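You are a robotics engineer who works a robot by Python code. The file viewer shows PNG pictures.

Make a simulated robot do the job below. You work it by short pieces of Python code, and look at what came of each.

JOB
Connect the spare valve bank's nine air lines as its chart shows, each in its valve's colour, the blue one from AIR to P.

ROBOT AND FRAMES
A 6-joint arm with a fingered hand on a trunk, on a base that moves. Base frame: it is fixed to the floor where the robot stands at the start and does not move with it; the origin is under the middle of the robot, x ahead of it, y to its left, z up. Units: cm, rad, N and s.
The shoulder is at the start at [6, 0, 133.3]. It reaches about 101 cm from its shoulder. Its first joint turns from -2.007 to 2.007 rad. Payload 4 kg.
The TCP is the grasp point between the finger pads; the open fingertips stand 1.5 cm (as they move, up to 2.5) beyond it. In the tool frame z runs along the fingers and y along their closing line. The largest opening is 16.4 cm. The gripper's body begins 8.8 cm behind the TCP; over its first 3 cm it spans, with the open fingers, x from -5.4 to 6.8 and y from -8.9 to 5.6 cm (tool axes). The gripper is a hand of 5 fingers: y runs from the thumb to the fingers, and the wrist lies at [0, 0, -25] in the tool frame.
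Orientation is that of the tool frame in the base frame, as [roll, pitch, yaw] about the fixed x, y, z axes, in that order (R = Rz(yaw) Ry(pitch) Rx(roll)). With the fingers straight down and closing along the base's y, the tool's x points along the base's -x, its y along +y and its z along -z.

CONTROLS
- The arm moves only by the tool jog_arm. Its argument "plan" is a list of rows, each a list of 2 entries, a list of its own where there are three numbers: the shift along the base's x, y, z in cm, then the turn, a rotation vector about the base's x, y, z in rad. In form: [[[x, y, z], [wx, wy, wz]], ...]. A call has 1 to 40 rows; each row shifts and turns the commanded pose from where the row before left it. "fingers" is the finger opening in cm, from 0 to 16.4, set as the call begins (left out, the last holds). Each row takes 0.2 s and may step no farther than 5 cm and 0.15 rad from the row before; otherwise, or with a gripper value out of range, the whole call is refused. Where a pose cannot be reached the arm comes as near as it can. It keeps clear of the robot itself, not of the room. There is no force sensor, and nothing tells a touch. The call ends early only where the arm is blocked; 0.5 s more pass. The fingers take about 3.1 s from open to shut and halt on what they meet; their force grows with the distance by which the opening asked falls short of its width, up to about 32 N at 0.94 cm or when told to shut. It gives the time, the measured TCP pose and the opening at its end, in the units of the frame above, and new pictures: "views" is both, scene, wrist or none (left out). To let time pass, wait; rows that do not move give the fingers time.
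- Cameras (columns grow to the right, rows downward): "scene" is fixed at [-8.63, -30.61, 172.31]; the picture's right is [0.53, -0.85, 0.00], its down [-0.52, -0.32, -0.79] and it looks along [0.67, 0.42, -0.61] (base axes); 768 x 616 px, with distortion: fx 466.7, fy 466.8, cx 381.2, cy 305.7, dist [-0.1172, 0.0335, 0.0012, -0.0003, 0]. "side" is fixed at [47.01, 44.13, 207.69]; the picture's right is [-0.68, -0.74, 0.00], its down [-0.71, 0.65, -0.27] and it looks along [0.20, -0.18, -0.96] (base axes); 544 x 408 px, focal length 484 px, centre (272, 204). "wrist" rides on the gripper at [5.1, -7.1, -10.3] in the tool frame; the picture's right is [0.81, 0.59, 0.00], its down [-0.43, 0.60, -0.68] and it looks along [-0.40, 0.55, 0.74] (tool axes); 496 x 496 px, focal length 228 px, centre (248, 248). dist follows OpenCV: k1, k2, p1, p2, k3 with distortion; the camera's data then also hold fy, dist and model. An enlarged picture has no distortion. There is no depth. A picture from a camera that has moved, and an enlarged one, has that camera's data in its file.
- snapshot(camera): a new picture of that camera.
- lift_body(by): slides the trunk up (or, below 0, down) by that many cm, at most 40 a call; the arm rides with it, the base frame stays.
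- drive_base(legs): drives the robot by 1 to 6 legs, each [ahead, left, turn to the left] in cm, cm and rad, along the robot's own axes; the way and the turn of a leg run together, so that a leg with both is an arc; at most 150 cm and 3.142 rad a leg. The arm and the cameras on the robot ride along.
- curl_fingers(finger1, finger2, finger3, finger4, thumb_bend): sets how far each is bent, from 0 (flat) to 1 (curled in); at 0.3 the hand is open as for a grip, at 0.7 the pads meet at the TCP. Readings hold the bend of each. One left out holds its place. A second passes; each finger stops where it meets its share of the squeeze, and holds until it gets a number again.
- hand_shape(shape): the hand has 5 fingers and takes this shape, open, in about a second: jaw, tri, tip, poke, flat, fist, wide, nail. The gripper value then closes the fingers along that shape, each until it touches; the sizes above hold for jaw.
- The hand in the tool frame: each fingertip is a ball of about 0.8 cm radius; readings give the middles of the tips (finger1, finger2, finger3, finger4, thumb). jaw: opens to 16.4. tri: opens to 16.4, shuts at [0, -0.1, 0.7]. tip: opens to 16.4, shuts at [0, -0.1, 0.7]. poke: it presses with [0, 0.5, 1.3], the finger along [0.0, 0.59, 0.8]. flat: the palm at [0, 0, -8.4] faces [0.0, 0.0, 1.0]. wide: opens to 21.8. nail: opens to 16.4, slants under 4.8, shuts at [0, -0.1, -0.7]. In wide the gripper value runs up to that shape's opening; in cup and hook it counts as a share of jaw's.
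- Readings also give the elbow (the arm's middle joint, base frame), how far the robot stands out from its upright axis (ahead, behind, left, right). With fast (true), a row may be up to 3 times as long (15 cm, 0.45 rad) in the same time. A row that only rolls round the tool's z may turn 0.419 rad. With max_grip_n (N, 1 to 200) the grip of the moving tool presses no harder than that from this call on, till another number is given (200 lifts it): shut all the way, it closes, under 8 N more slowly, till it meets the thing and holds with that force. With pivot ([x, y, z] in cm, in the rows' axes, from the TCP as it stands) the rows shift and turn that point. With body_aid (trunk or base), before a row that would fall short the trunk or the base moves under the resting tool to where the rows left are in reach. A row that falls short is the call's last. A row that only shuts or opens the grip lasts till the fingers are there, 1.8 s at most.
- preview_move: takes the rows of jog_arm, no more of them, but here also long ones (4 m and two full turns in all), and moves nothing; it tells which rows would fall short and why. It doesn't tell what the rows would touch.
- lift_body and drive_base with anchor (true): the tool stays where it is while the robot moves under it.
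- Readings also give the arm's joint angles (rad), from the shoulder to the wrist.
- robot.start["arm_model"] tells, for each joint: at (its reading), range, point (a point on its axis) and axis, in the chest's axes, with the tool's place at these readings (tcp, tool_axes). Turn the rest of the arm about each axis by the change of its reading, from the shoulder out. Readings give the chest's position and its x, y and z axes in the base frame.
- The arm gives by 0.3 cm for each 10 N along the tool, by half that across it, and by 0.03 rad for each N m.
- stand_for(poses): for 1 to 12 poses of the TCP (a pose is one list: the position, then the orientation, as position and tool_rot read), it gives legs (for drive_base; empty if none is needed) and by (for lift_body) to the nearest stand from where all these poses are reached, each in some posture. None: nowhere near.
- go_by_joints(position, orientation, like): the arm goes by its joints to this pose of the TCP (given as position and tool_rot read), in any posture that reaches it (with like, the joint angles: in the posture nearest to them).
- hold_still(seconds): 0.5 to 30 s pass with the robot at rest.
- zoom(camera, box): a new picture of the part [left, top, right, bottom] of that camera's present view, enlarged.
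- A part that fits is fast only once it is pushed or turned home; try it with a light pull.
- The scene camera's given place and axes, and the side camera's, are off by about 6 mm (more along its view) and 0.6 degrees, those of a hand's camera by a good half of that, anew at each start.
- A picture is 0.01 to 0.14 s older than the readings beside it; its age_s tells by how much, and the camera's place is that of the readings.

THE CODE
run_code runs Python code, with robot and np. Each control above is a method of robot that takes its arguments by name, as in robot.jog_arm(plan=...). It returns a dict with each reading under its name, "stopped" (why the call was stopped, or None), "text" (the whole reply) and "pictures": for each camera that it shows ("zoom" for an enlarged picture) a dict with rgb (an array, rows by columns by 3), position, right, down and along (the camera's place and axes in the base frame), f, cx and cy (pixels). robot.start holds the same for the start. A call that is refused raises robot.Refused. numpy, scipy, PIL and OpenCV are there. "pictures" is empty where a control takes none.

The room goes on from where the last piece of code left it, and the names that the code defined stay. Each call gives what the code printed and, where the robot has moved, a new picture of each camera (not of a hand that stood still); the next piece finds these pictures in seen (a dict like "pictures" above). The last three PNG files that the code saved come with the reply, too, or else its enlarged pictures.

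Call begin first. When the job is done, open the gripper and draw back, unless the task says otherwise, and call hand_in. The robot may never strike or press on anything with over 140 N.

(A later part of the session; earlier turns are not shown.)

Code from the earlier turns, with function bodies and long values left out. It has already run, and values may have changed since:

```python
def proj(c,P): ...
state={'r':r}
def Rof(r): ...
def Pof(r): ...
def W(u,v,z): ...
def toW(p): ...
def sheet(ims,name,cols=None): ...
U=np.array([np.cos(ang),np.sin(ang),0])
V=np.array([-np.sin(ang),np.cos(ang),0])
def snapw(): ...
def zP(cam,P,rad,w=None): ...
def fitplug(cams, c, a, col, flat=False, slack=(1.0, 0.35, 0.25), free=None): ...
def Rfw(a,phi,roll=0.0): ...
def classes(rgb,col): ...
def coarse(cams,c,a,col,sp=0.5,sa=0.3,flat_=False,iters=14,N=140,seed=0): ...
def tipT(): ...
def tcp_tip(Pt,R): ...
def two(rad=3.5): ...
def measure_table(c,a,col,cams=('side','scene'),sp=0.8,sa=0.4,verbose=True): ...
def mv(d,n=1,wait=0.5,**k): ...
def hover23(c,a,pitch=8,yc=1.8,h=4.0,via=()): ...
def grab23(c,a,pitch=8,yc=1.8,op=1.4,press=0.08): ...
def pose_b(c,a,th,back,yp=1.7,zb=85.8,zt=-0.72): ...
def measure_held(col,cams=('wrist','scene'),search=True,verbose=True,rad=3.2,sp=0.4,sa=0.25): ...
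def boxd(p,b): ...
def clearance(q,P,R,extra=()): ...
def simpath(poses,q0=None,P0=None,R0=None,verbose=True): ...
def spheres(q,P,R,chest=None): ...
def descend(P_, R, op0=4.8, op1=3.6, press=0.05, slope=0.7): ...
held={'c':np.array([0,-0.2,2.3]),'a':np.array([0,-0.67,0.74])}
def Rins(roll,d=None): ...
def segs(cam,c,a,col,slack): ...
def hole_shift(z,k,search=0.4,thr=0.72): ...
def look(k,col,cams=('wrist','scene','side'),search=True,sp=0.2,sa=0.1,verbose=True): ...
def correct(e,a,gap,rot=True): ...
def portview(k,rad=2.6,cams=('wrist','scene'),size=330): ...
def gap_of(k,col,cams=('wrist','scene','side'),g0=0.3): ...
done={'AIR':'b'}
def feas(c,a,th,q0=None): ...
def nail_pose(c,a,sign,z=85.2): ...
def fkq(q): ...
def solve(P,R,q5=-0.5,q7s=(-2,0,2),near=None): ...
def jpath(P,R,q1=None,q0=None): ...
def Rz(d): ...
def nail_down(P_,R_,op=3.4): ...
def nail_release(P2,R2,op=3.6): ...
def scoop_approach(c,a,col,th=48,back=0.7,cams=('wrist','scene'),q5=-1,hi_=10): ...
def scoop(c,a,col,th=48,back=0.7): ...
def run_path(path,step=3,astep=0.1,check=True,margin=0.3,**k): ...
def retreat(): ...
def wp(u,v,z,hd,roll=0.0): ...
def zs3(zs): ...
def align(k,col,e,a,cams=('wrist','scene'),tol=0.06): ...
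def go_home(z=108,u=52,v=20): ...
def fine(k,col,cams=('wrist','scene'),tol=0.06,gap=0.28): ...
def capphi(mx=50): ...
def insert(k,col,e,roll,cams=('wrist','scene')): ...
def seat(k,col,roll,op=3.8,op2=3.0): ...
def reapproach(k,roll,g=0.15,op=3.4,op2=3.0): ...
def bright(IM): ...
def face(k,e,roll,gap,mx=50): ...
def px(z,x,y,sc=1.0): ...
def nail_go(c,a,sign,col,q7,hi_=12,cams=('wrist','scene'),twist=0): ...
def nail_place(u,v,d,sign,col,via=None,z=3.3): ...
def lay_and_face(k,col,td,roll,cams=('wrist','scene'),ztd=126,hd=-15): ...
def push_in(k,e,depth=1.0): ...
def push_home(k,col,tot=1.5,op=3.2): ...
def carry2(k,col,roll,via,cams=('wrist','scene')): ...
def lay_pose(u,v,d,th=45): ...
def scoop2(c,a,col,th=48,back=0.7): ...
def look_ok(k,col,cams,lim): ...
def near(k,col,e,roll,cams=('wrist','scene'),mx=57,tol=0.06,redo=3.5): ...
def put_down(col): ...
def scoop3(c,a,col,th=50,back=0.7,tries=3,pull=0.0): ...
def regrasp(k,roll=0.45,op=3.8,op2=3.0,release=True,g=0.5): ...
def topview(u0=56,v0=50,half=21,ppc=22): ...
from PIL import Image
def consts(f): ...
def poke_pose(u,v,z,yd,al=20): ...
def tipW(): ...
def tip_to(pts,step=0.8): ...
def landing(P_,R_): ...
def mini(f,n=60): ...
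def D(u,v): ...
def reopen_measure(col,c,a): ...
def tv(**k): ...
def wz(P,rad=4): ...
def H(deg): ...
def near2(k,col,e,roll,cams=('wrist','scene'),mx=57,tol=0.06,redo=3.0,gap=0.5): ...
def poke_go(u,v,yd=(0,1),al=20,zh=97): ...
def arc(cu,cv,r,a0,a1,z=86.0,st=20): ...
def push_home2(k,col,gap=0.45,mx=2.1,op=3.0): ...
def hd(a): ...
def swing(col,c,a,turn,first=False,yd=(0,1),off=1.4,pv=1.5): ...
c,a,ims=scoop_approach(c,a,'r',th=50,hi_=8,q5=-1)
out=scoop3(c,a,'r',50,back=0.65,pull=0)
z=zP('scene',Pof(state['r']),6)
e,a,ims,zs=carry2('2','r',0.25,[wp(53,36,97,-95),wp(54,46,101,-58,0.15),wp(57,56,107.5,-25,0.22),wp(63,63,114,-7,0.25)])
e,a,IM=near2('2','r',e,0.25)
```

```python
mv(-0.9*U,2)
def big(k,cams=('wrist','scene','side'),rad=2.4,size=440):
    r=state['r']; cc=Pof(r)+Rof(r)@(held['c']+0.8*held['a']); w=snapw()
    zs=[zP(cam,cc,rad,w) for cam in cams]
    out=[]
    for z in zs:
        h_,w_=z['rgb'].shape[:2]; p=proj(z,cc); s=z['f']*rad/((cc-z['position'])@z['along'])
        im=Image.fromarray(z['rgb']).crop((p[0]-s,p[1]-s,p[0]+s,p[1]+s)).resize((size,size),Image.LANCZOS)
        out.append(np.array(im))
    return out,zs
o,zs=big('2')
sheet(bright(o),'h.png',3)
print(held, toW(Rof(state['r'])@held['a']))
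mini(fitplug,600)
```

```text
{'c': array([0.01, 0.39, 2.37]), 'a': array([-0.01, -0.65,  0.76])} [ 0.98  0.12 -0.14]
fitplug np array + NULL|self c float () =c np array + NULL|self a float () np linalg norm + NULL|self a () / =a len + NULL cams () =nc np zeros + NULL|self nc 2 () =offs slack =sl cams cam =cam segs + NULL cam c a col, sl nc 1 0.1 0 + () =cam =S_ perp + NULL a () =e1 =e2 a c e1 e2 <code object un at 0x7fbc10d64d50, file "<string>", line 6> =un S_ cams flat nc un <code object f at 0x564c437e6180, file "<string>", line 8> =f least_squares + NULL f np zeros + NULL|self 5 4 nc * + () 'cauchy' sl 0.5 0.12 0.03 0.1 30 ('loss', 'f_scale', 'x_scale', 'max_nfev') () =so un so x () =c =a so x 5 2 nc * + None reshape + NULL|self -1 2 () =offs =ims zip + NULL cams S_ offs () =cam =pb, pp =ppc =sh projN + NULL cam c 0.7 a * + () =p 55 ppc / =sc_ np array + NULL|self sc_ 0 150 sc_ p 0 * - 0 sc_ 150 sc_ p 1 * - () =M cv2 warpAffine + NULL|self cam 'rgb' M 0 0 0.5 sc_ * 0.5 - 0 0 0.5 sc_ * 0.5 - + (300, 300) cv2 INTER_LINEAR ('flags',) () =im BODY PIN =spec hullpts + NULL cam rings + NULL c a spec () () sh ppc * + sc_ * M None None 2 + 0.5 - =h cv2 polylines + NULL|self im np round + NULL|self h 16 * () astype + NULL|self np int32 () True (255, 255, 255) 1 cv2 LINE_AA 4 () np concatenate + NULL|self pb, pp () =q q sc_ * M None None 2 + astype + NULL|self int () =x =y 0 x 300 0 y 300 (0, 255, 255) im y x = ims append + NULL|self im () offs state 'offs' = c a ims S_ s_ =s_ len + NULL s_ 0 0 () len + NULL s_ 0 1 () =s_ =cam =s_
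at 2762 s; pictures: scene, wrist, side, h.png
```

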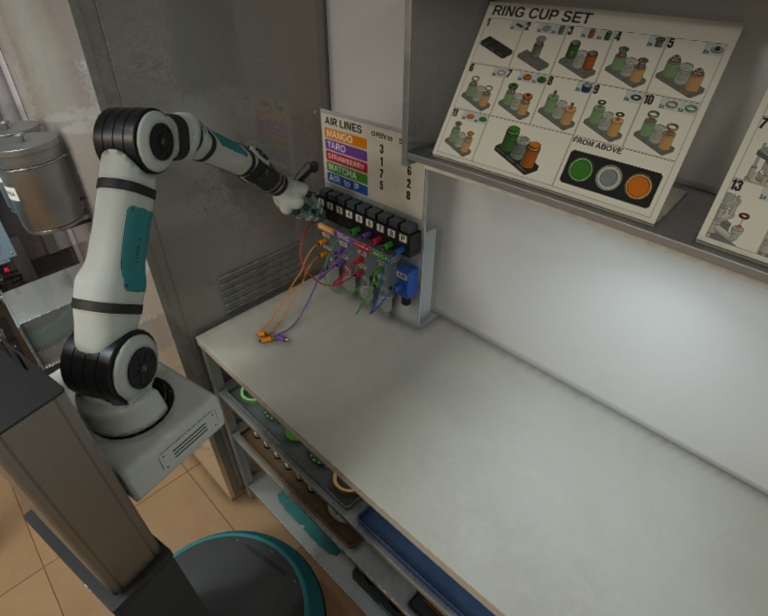

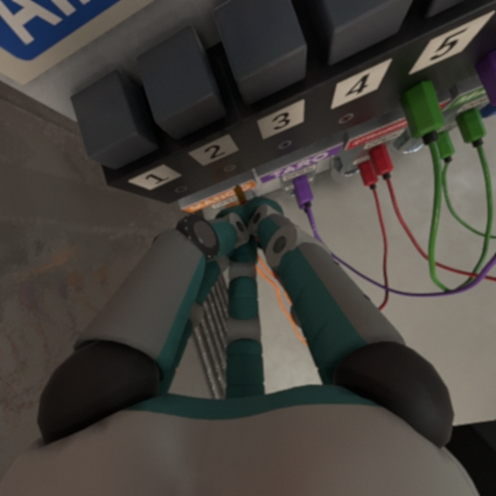

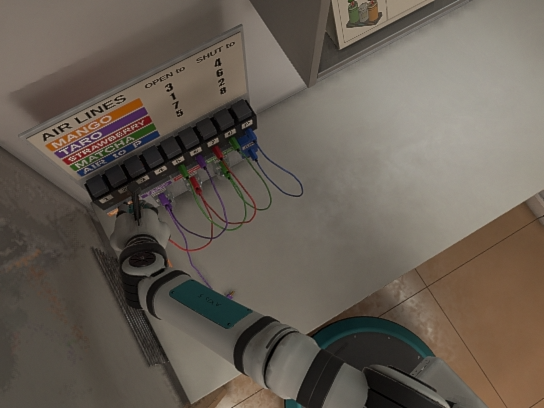

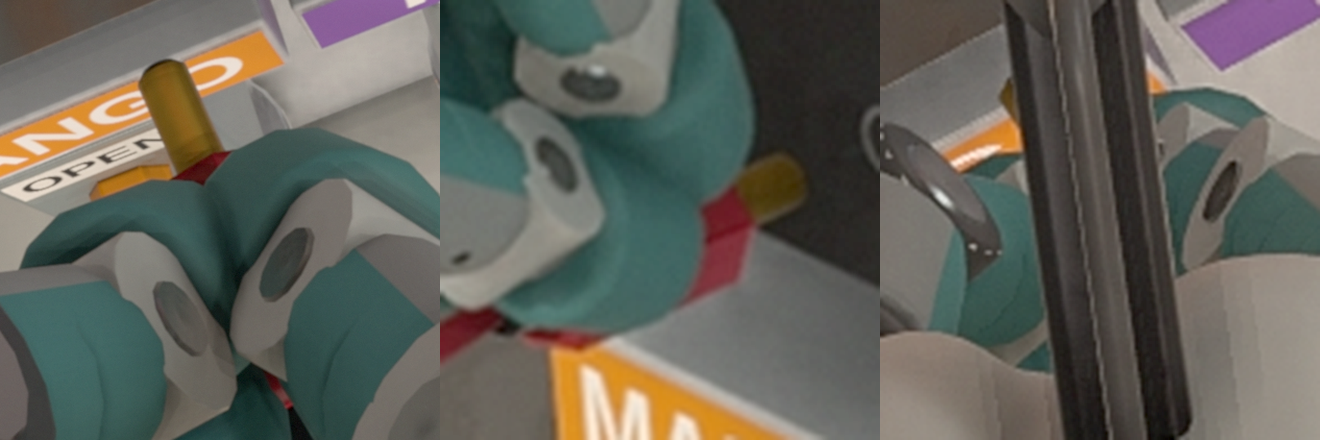

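```python
r=state['r']; cc=Pof(r)+Rof(r)@(held['c']+0.8*held['a'])
def croppx(z,x,y,cc,rad=2.4,size=440):
    p=proj(z,cc); s=z['f']*rad/((cc-z['position'])@z['along'])
    return p[0]-s+x*2*s/size, p[1]-s+y*2*s/size
def rayd(z,x,y):
    d=z['right']*(x-z['cx'])/z['f']+z['down']*(y-z['cy'])/z['f']+z['along']; return d/np.linalg.norm(d)
def plane(z,p,q,cc,**k):
    n=np.cross(rayd(z,*croppx(z,*p,cc,**k)),rayd(z,*croppx(z,*q,cc,**k))); return n/np.linalg.norm(n)
def dirfrom(n1,n2):
    d=np.cross(n1,n2); d/=np.linalg.norm(d); d*=np.sign(d@U); return d
nw=plane(zs[0],(163,78),(198,161),cc)
for p,q in [((590-440,345),(738-440,283)),((706-440,243),(752-440,222)),((745-440,200),(795-440,175))]:
    d=dirfrom(nw,plane(zs[1],p,q,cc)); print(np.degrees(np.arcsin(toW(d)[1:])), Rof(r).T@d)
for z in zs[:2]:
    p0=np.array(proj(z,cc)); p1=np.array(proj(z,cc+U)); print(np.degrees(np.arctan2(*(p1-p0)[::-1])))
Image.fromarray(bright([o[1]])[0]).resize((1100,1100),Image.BICUBIC).save('h.png')
```

```text
[ 4.88 -2.95] [ 0.04 -0.7   0.71]
[ 4.58 -0.95] [ 0.05 -0.73  0.68]
[4.25 1.21] [ 0.07 -0.75  0.66]
-108.42902107661973
-22.34047476894588
at 2762 s; pictures: h.png
```

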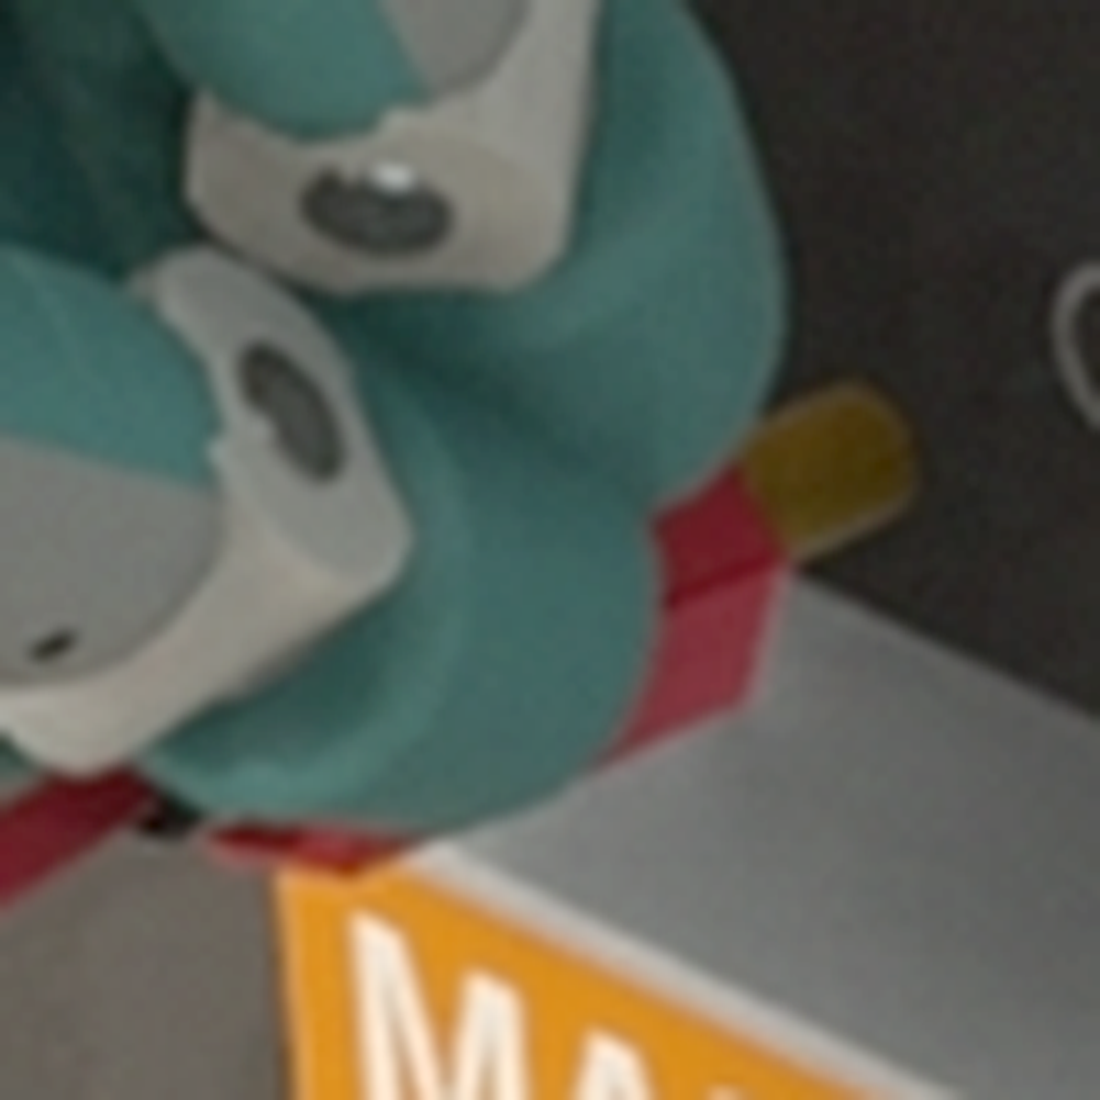

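```python
def setdir(an):
    an=np.array(an,float); an/=np.linalg.norm(an)
    tip=held['c']+2.75*held['a']; held['a']=an; held['c']=tip-2.75*an
def near3(k,col,roll,cams=('wrist','scene'),tol=0.06,gap=0.5,mx=57):
    state['fixdir']=True
    e,a,ims,zs=look(k,col,cams=cams,search=False)
    face(k,e,roll,1.0,mx)
    e,a,ims,zs=look_ok(k,col,cams,0.5); IM=list(ims)
    mv(W(-gap-e[0],-e[1],-e[2]),2)
    e,a,ims,zs=look_ok(k,col,cams,0.45)
    for i in range(4):
        if np.linalg.norm(e[1:])<tol and e[0]>-gap-0.25: break
        mv(W(0.7*(-gap-e[0]),-0.8*e[1],-0.8*e[2]),1)
        e,a,ims,zs=look_ok(k,col,cams,0.45)
    state['fixdir']=False
    print('tilt %.1f'%np.degrees(np.arccos(a@U)),'phi %.1f'%np.degrees(np.arccos(held['a'][2])),state['r']['joint angles'],state['cl'])
    return e,a,IM+list(ims)
setdir((0.04,-0.71,0.70))
e,a,IM=near3('2','r',0.28)
o,zs=big('2',cams=('wrist','scene'),size=600)
sheet(bright(IM),'h.png',4); sheet(bright(o),'h2.png',2)
```

```text
tip-hole [-1.41 -0.04  0.1 ] dir deg v 4.8 z -2.5 [(0, 88), (42, 29)] sc 0.0 wr0.09 sc0.02  offs 0.01 | c_t [0.03 0.5  2.52]
tip-hole [-0.94  0.08 -0.01] dir deg v -0.0 z -0.2 [(0, 79), (56, 37)] sc 0.0 wr0.09 sc0.02  offs 0.00 | c_t [-0.02  0.54  2.53]
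tip-hole [-0.55 -0.05 -0.01] dir deg v 0.2 z -0.2 [(0, 82), (59, 33)] sc 0.0 wr0.13 sc0.02  offs 0.03 | c_t [-0.12  0.45  2.62]
tilt 0.3 phi 45.5 [-0.382, 0.557, 0.0, 1.541, -0.976, 0.682, -2.03] (3.7255425358609076, 'tip4', 'bank')
at 2771 s; pictures: scene, wrist, side, h.png, h2.png
```

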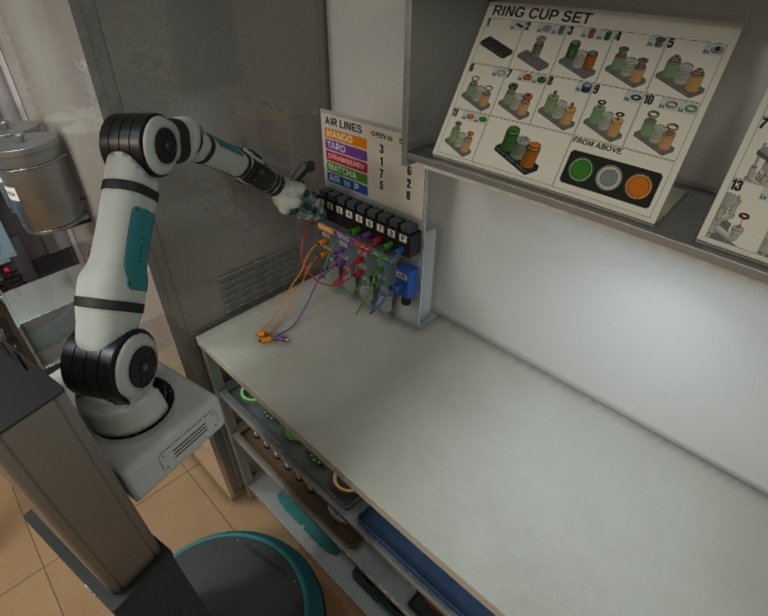

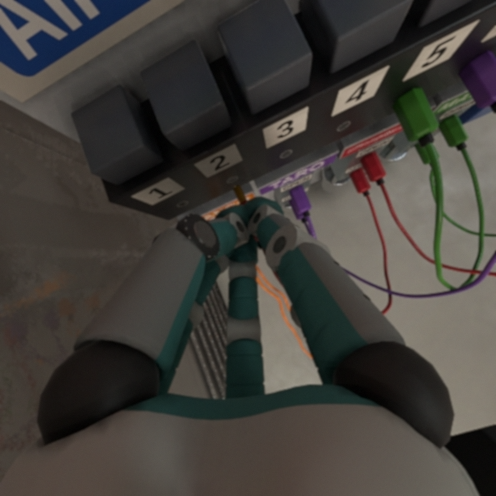

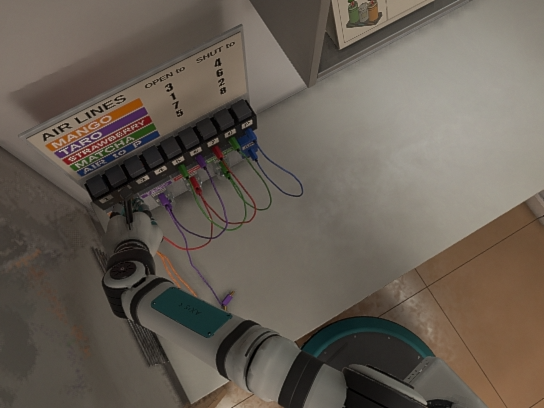

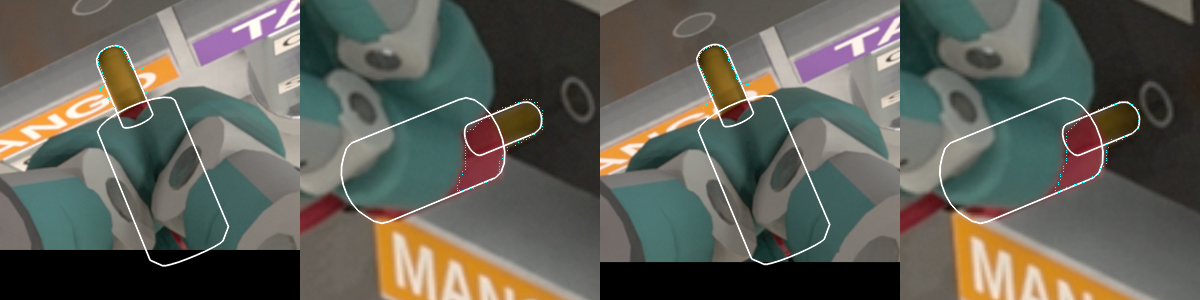

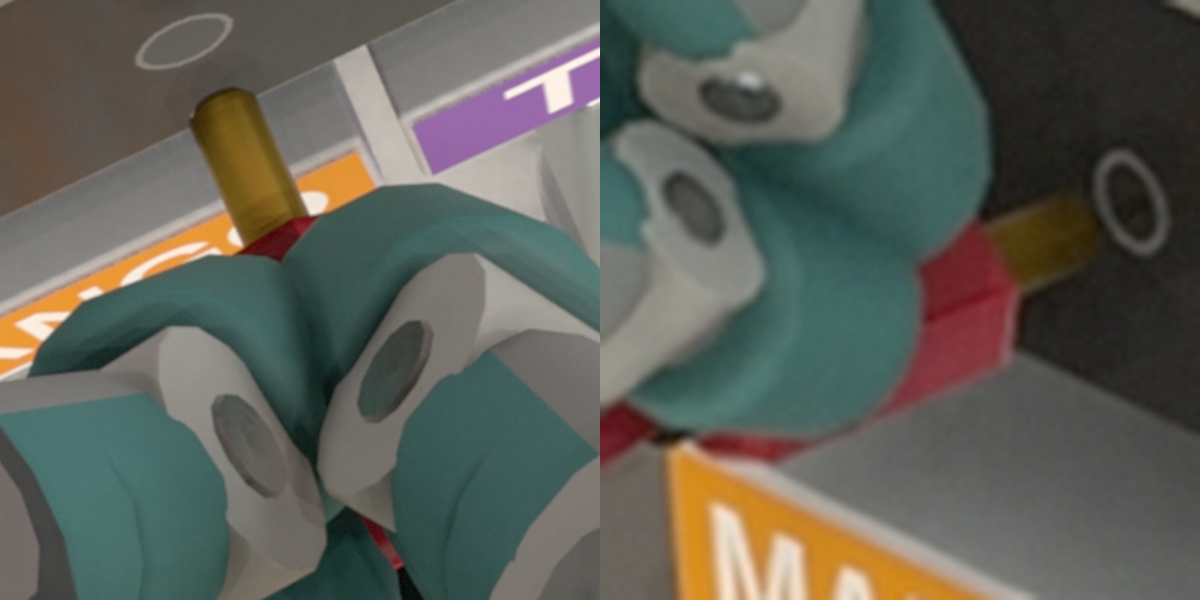

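```python
IM=push_in('2',e+np.array([0,-0.04,0]))
sheet(bright(IM),'h.png',4)
```

```text
pushed [ 1.11  0.1  -0.04] [1.62 0.07 0.14] want 1.55 [0.66, 0.65, 0.64, 0.66, 0.7]
at 2777 s; pictures: scene, wrist, side, h.png
```

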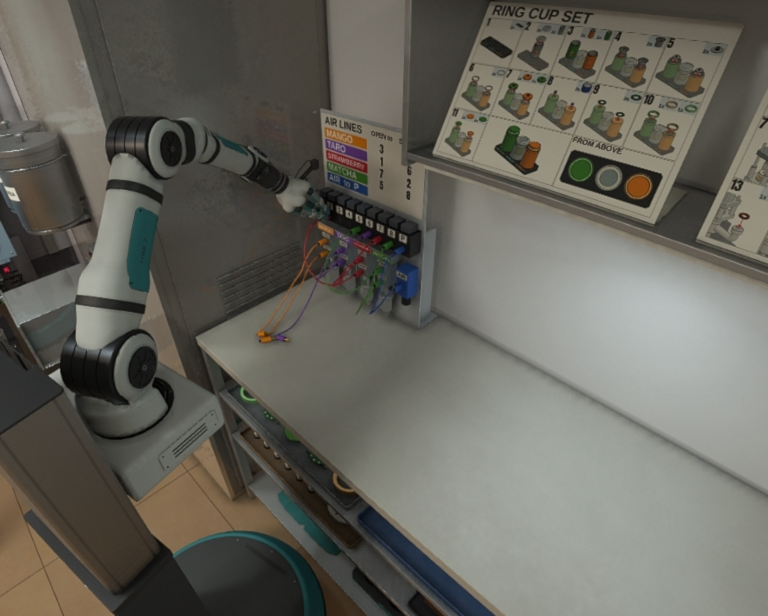

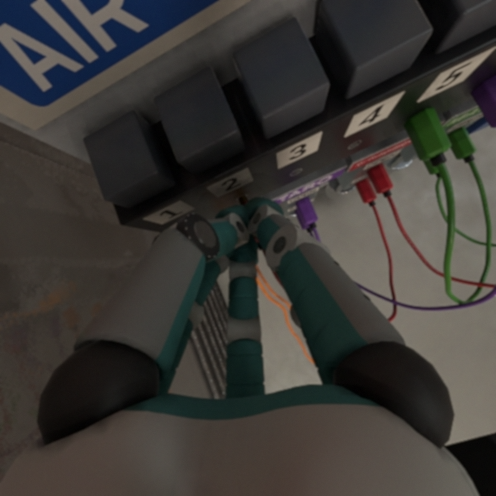

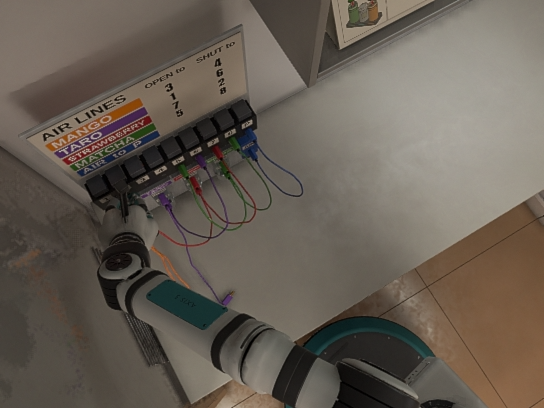

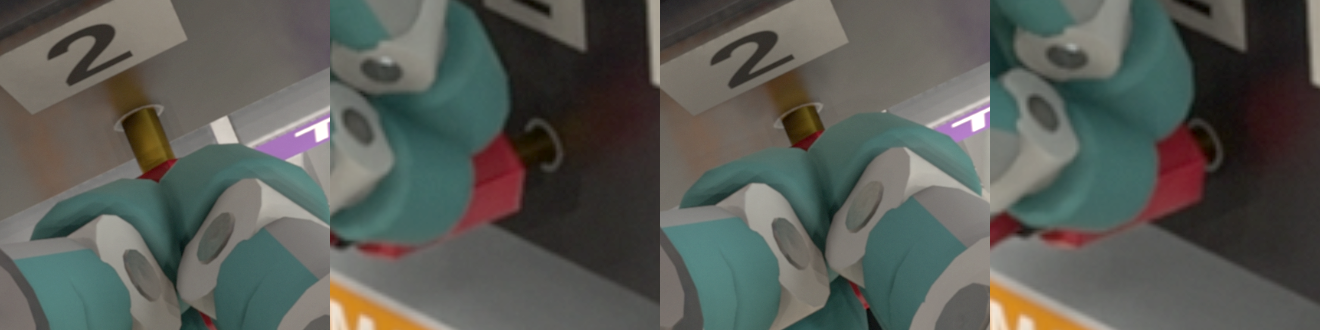

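```python
regrasp('2',roll=0.25,op=3.5,op2=2.8,g=0.6)
print(state['cl'])
sheet(bright(portview('2',rad=4,size=420)),'h.png',4)
```

```text
regrasp err [0.01 0.1  0.02] [-0.393, 0.606, 0.0, 1.726, -1.862, 0.675, -1.136]
(1.6955370283924764, 'tip4', 'bank')
at 2788 s; pictures: scene, wrist, side, h.png
```

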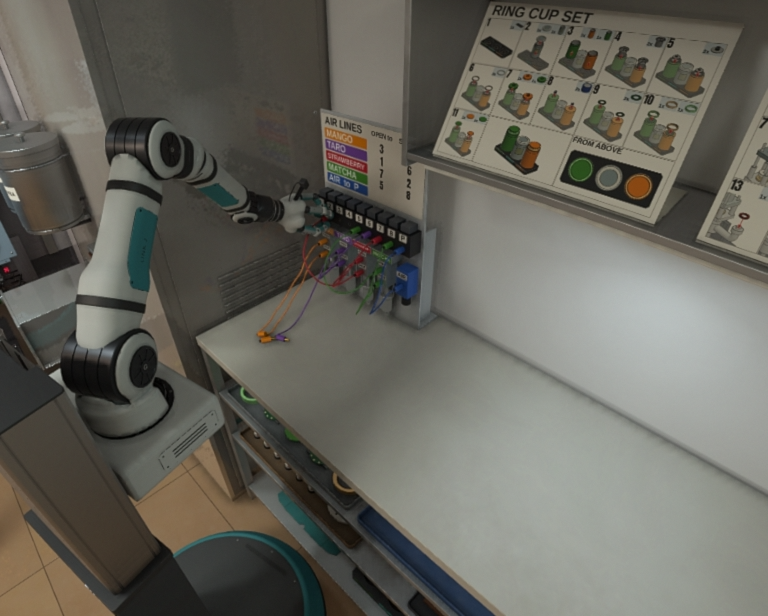

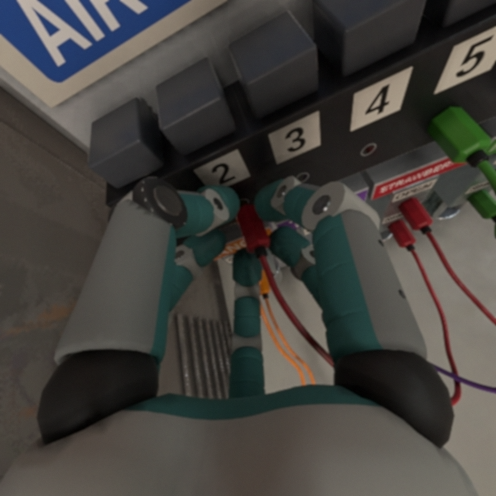

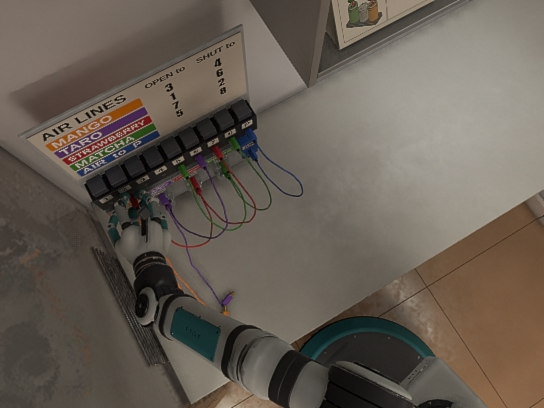

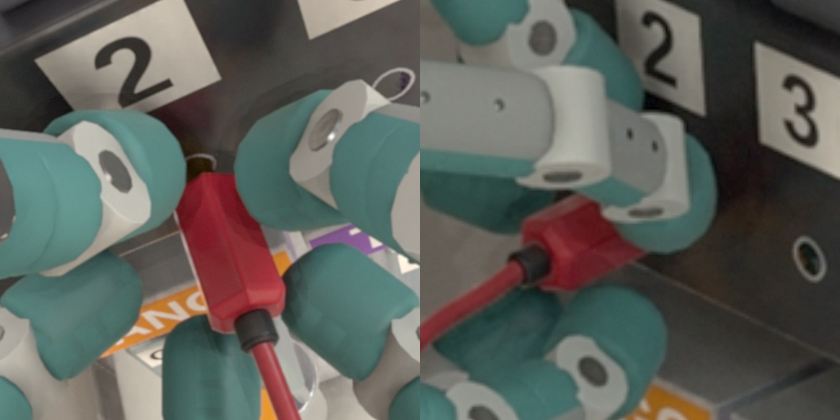

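```python
IM=push_home2('2','r',gap=0.45)
retreat()
IM2=gap_of('2','r')
sheet(bright(list(IM)+list(IM2)),'h.png',3)
```

```text
grip 1.2 [0.69, 0.68, 0.68, 0.7, 0.67] [0.26 0.02 0.09]
[0.03 0.03 0.01] [0.19 0.11 0.11] [0.36 0.15 0.2 ] [0.69 0.15 0.1 ] [0.78 0.09 0.17]
relaxed [0.86 0.12 0.05]
at 2803 s; pictures: scene, wrist, side, h.png
```

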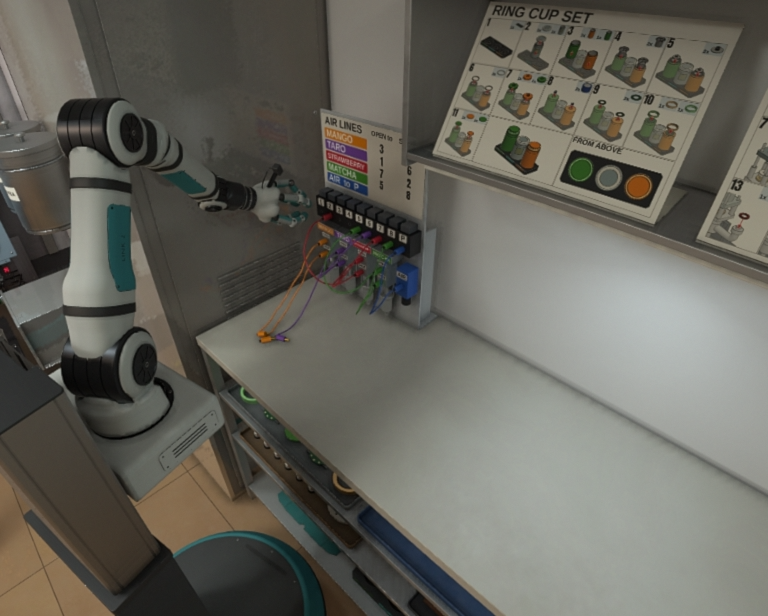

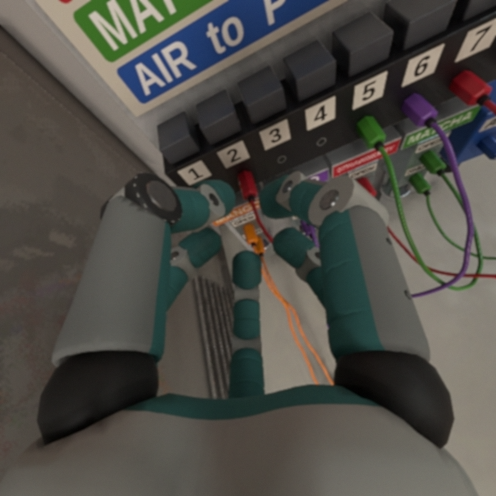

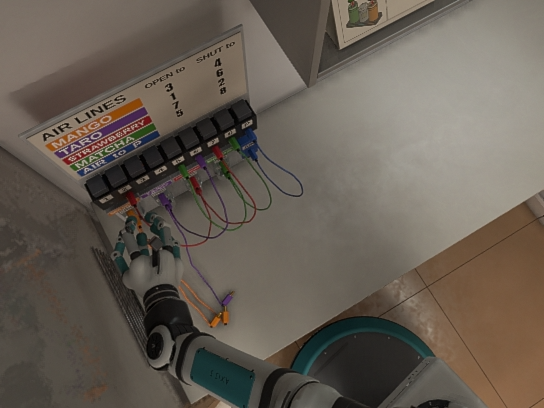

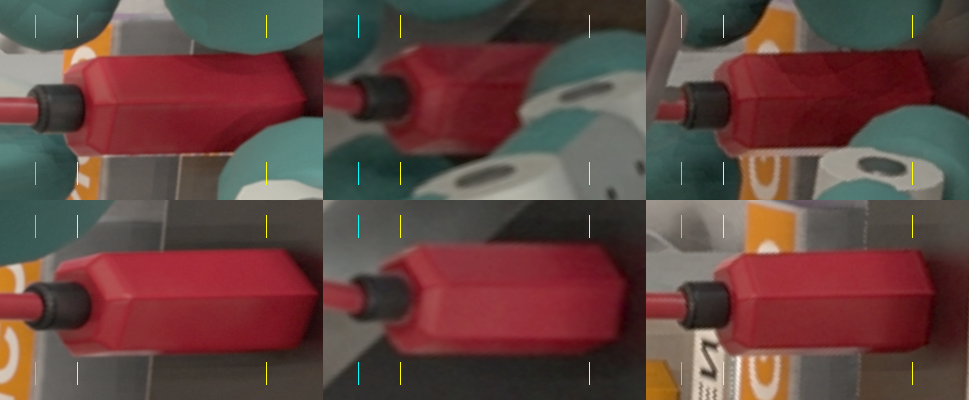

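```python
done['2']='r'
go_home(u=48,v=14,z=112)
state['pinh']=36; state['pins']=0.45; state['occ']=''
tv(u0=56,v0=58,half=16,ppc=30)
z=zP('scene',W(49,60,86),7); sheet([z['rgb']],'h.png')
```

```text
at 2810 s; pictures: scene, wrist, side, top.png, h.png
```

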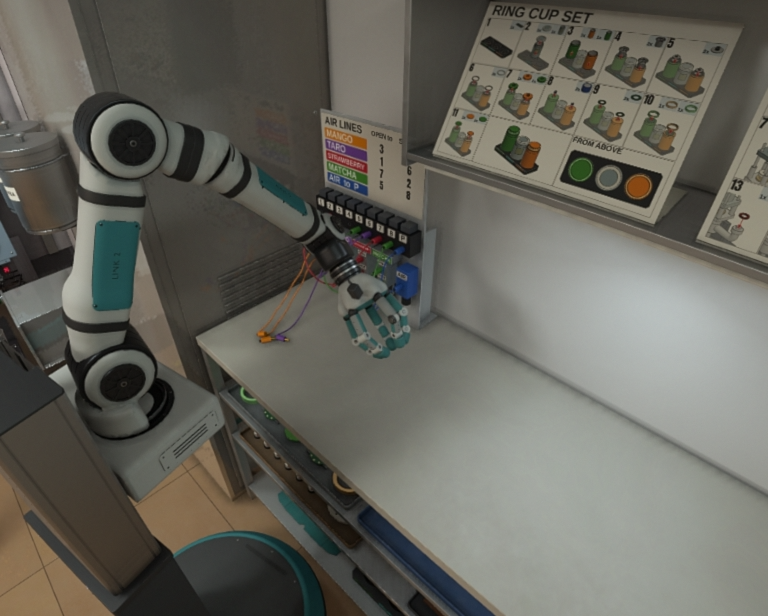

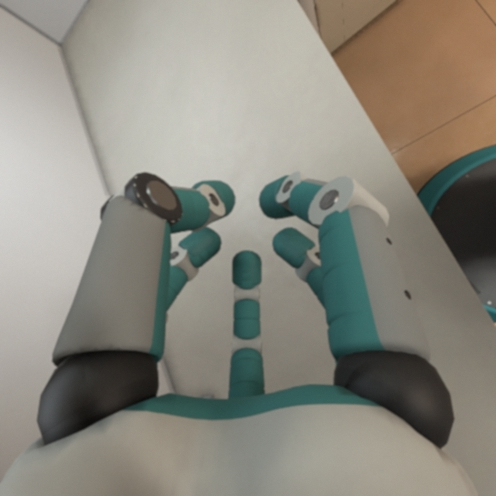

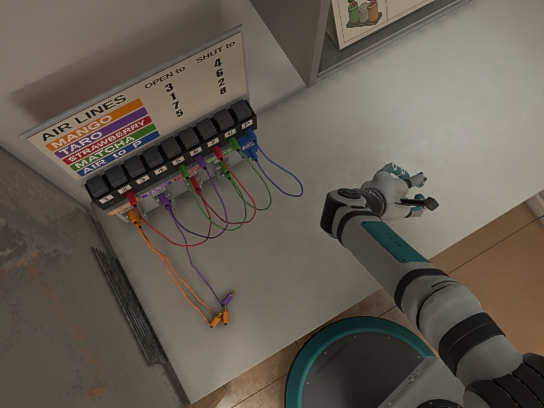

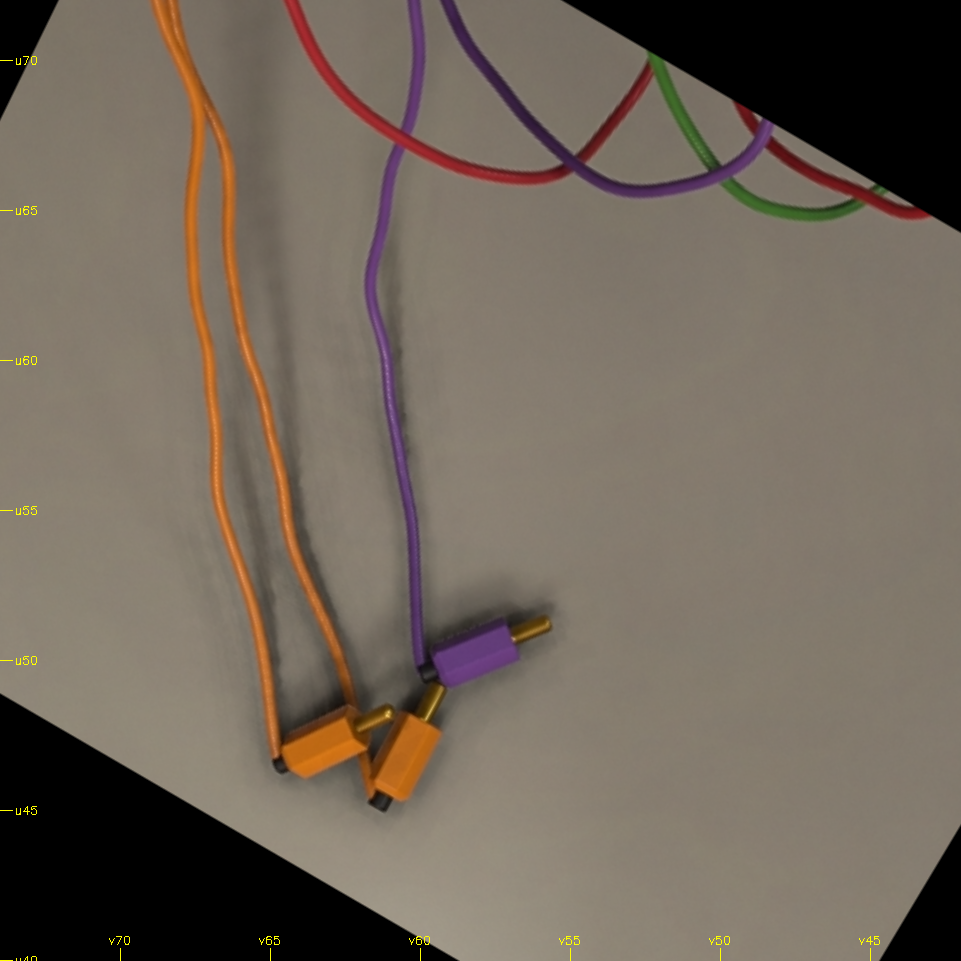

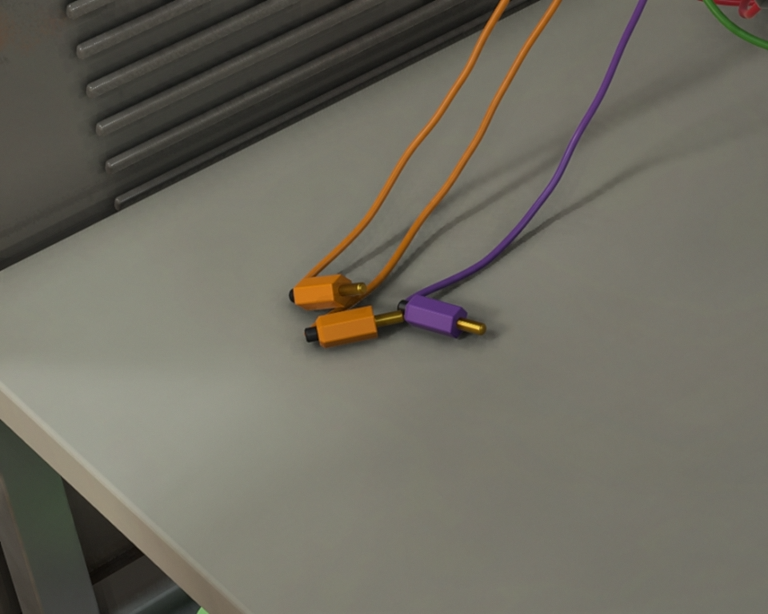

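```python
c,a,ims=measure_table(W(50.25,58.1,85.72),H(-70),'p',cams=('side','scene'),sp=0.4,sa=0.15)
c,a,ims=nail_go(c,a,-1,'p',0.3,hi_=12,twist=-13)
P_,R_=nail_pose(c+0.35*a,Rz(-13)@a,-1)
print(landing(P_,R_), state['r']['joint angles'],state['cl'])
sheet(ims,'h.png')
```

```text
plug [50.23 58.21 85.72] [ 0.41 -0.91 -0.06] [(155, 58), (157, 48)] score 11.1
plug [50.27 57.89 85.74] [ 0.39 -0.92 -0.04] [(228, 0), (157, 40)] score 7.7
[array([45.2, 67.8, 86. ]), array([52.3, 59.4, 86. ]), array([52.8, 56.5, 85.9]), array([48.9, 45.8, 86.3]), array([48. , 57.2, 86. ])] [-0.258, 0.668, 0.0, 1.888, 0.002, 0.579, 0.271] (5.579999999999996, 'tip3', 'table')
at 2824 s; pictures: scene, wrist, side, h.png
```

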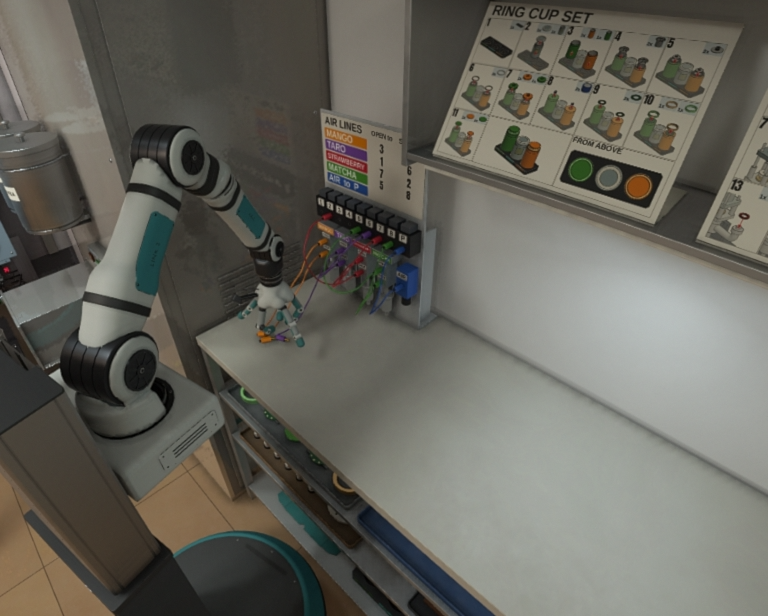

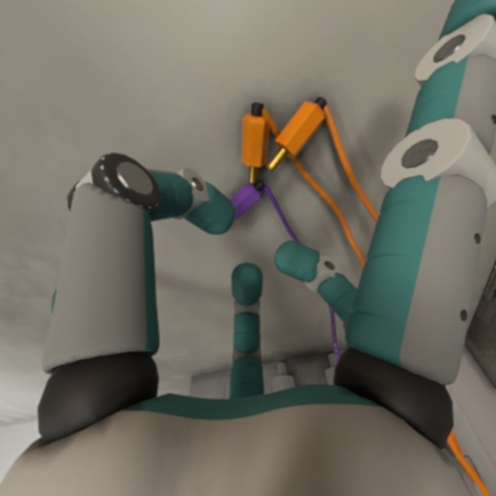

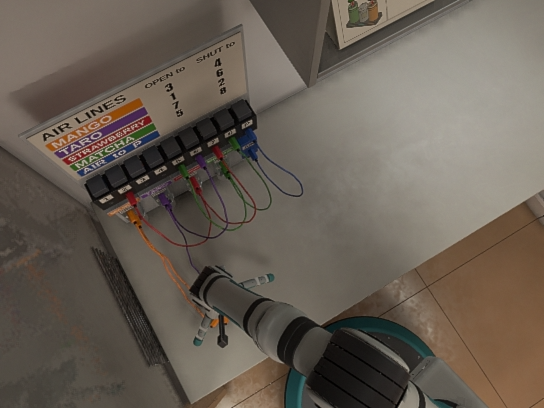

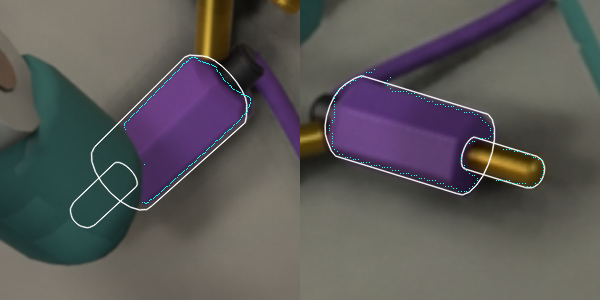

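```python
P_,R_=nail_pose(c+0.25*a,Rz(-13)@a,-1)
nail_down(P_,R_,op=3.0)
sheet([wz(Pof(state['r']))],'h.png')
```

```text
down [-0.14  0.13  0.25] [1.22 1.23 1.22 1.36 1.14]
w 1.28 [0.13, 0.73, 0.72, 0.14, 0.61]
w 1.17
at 2832 s; pictures: scene, wrist, side, h.png
```

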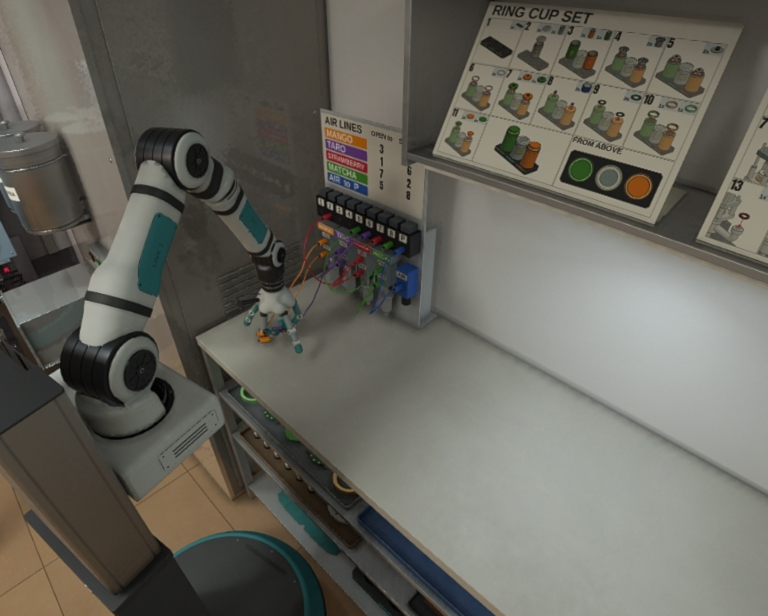

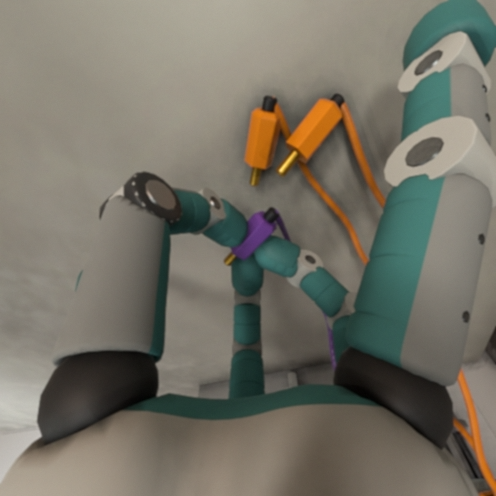

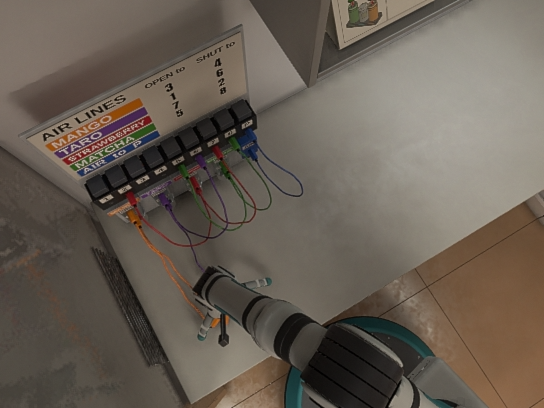

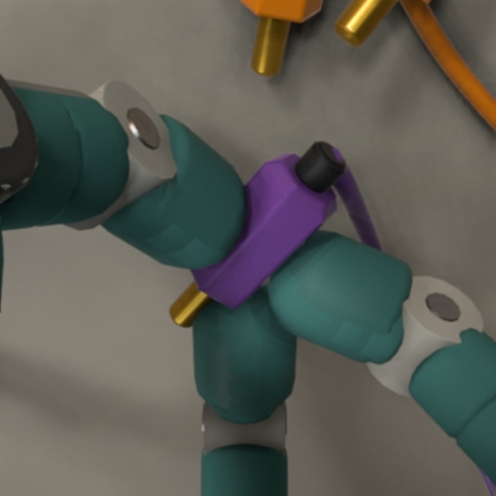

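```python
via=[nail_pose(W(51.5,52,0),H(268),-1,z=90),nail_pose(W(53.3,44.5,0),H(247),-1,z=90)]
c,a,ims=nail_place(53.5,43.5,H(246),-1,'p',via=via)
c,a,ims=scoop_approach(c,a,'p',th=50,hi_=8,q5=-1)
print(toW(c),toW(a),state['r']['joint angles'],state['cl'])
z=zP('scene',c+5*V,12)
sheet(ims+[z['rgb']],'h.png')
```

```text
w 1.18
plug [53.69 44.09 85.72] [-0.1  -1.   -0.02] [(140, 36)] score 4.0
plug [53.8  44.11 85.69] [-0.1  -0.99 -0.02] [(220, 111), (142, 36)] score 7.8
[53.8  44.11 85.69] [-0.1  -0.99 -0.02] [-0.293, 0.941, 0.0, 1.585, -0.716, 1.288, -0.52] (4.405629727855637, 'tip2', 'table')
at 2853 s; pictures: scene, wrist, side, h.png
```

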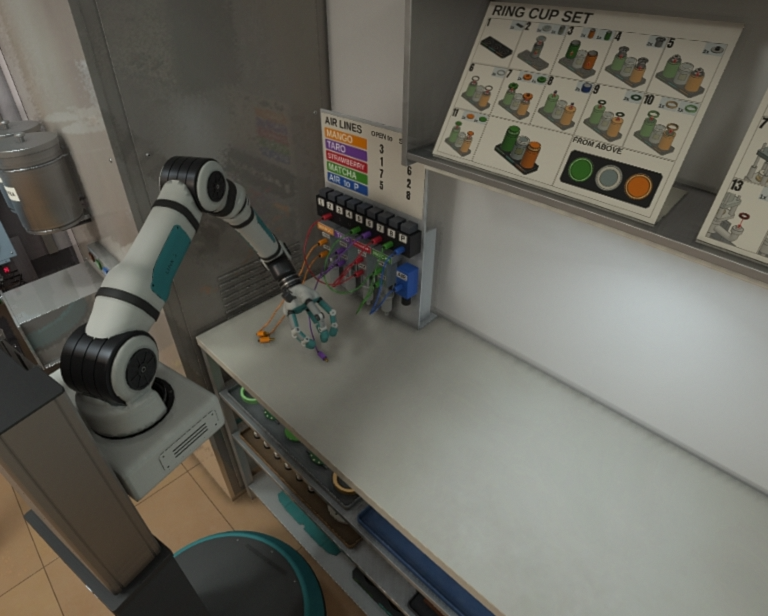

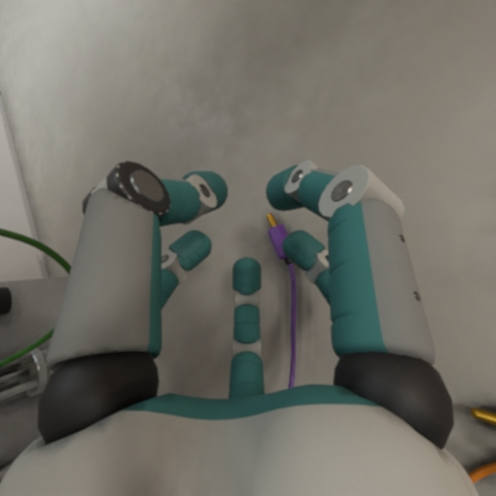

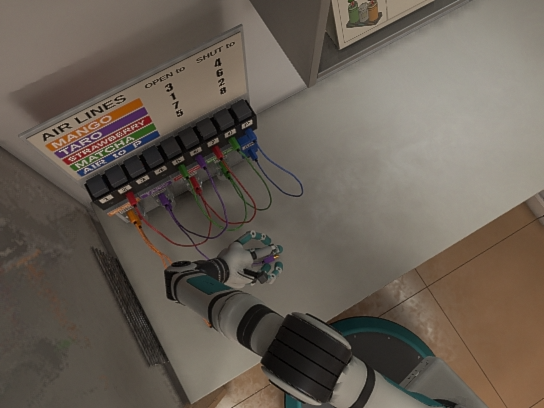

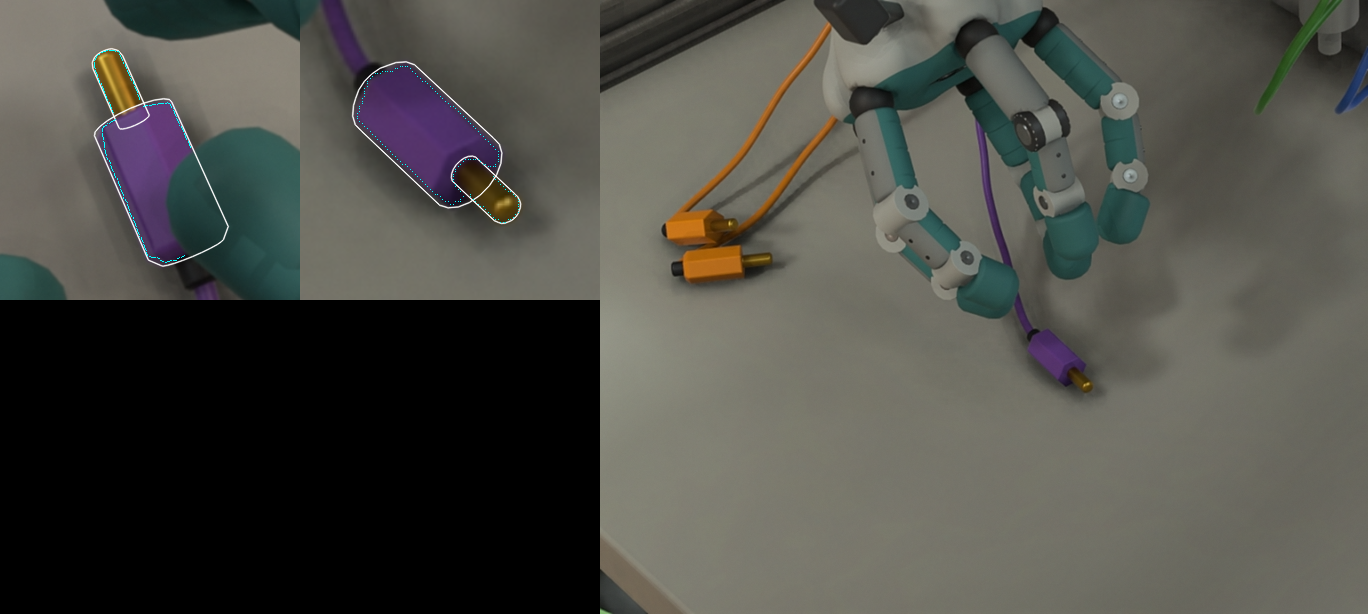

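```python
out=scoop3(c,a,'p',50,back=0.62,pull=0)
z=zP('scene',Pof(state['r']),6)
sheet(list(out[2])+[z['rgb']],'h.png')
```

```text
down [-0.13 -0.06  0.31] [3.12 1.05 0.99 3.15 4.63]
w 2.01 0.0 [0.65, 0.64, 0.64, 0.65, 0.7]
w 0.0 [0.67, 0.64, 0.65, 0.65, 0.7] [[0.93, -0.44, 0.81], [0.95, 0.61, 1.21], [-0.78, 0.61, 1.21], [-0.85, -0.32, 1.17], [0.01, -0.86, 0.82]]
held c [-0.01  0.67  2.32] phi 38.8 yaw -1.0 [(0, 66), (100, 36)] score 3.7 | tip W [53.46 40.13 88.22] [-0.08 -1.   -0.02]
at 2867 s; pictures: scene, wrist, side, h.png
```

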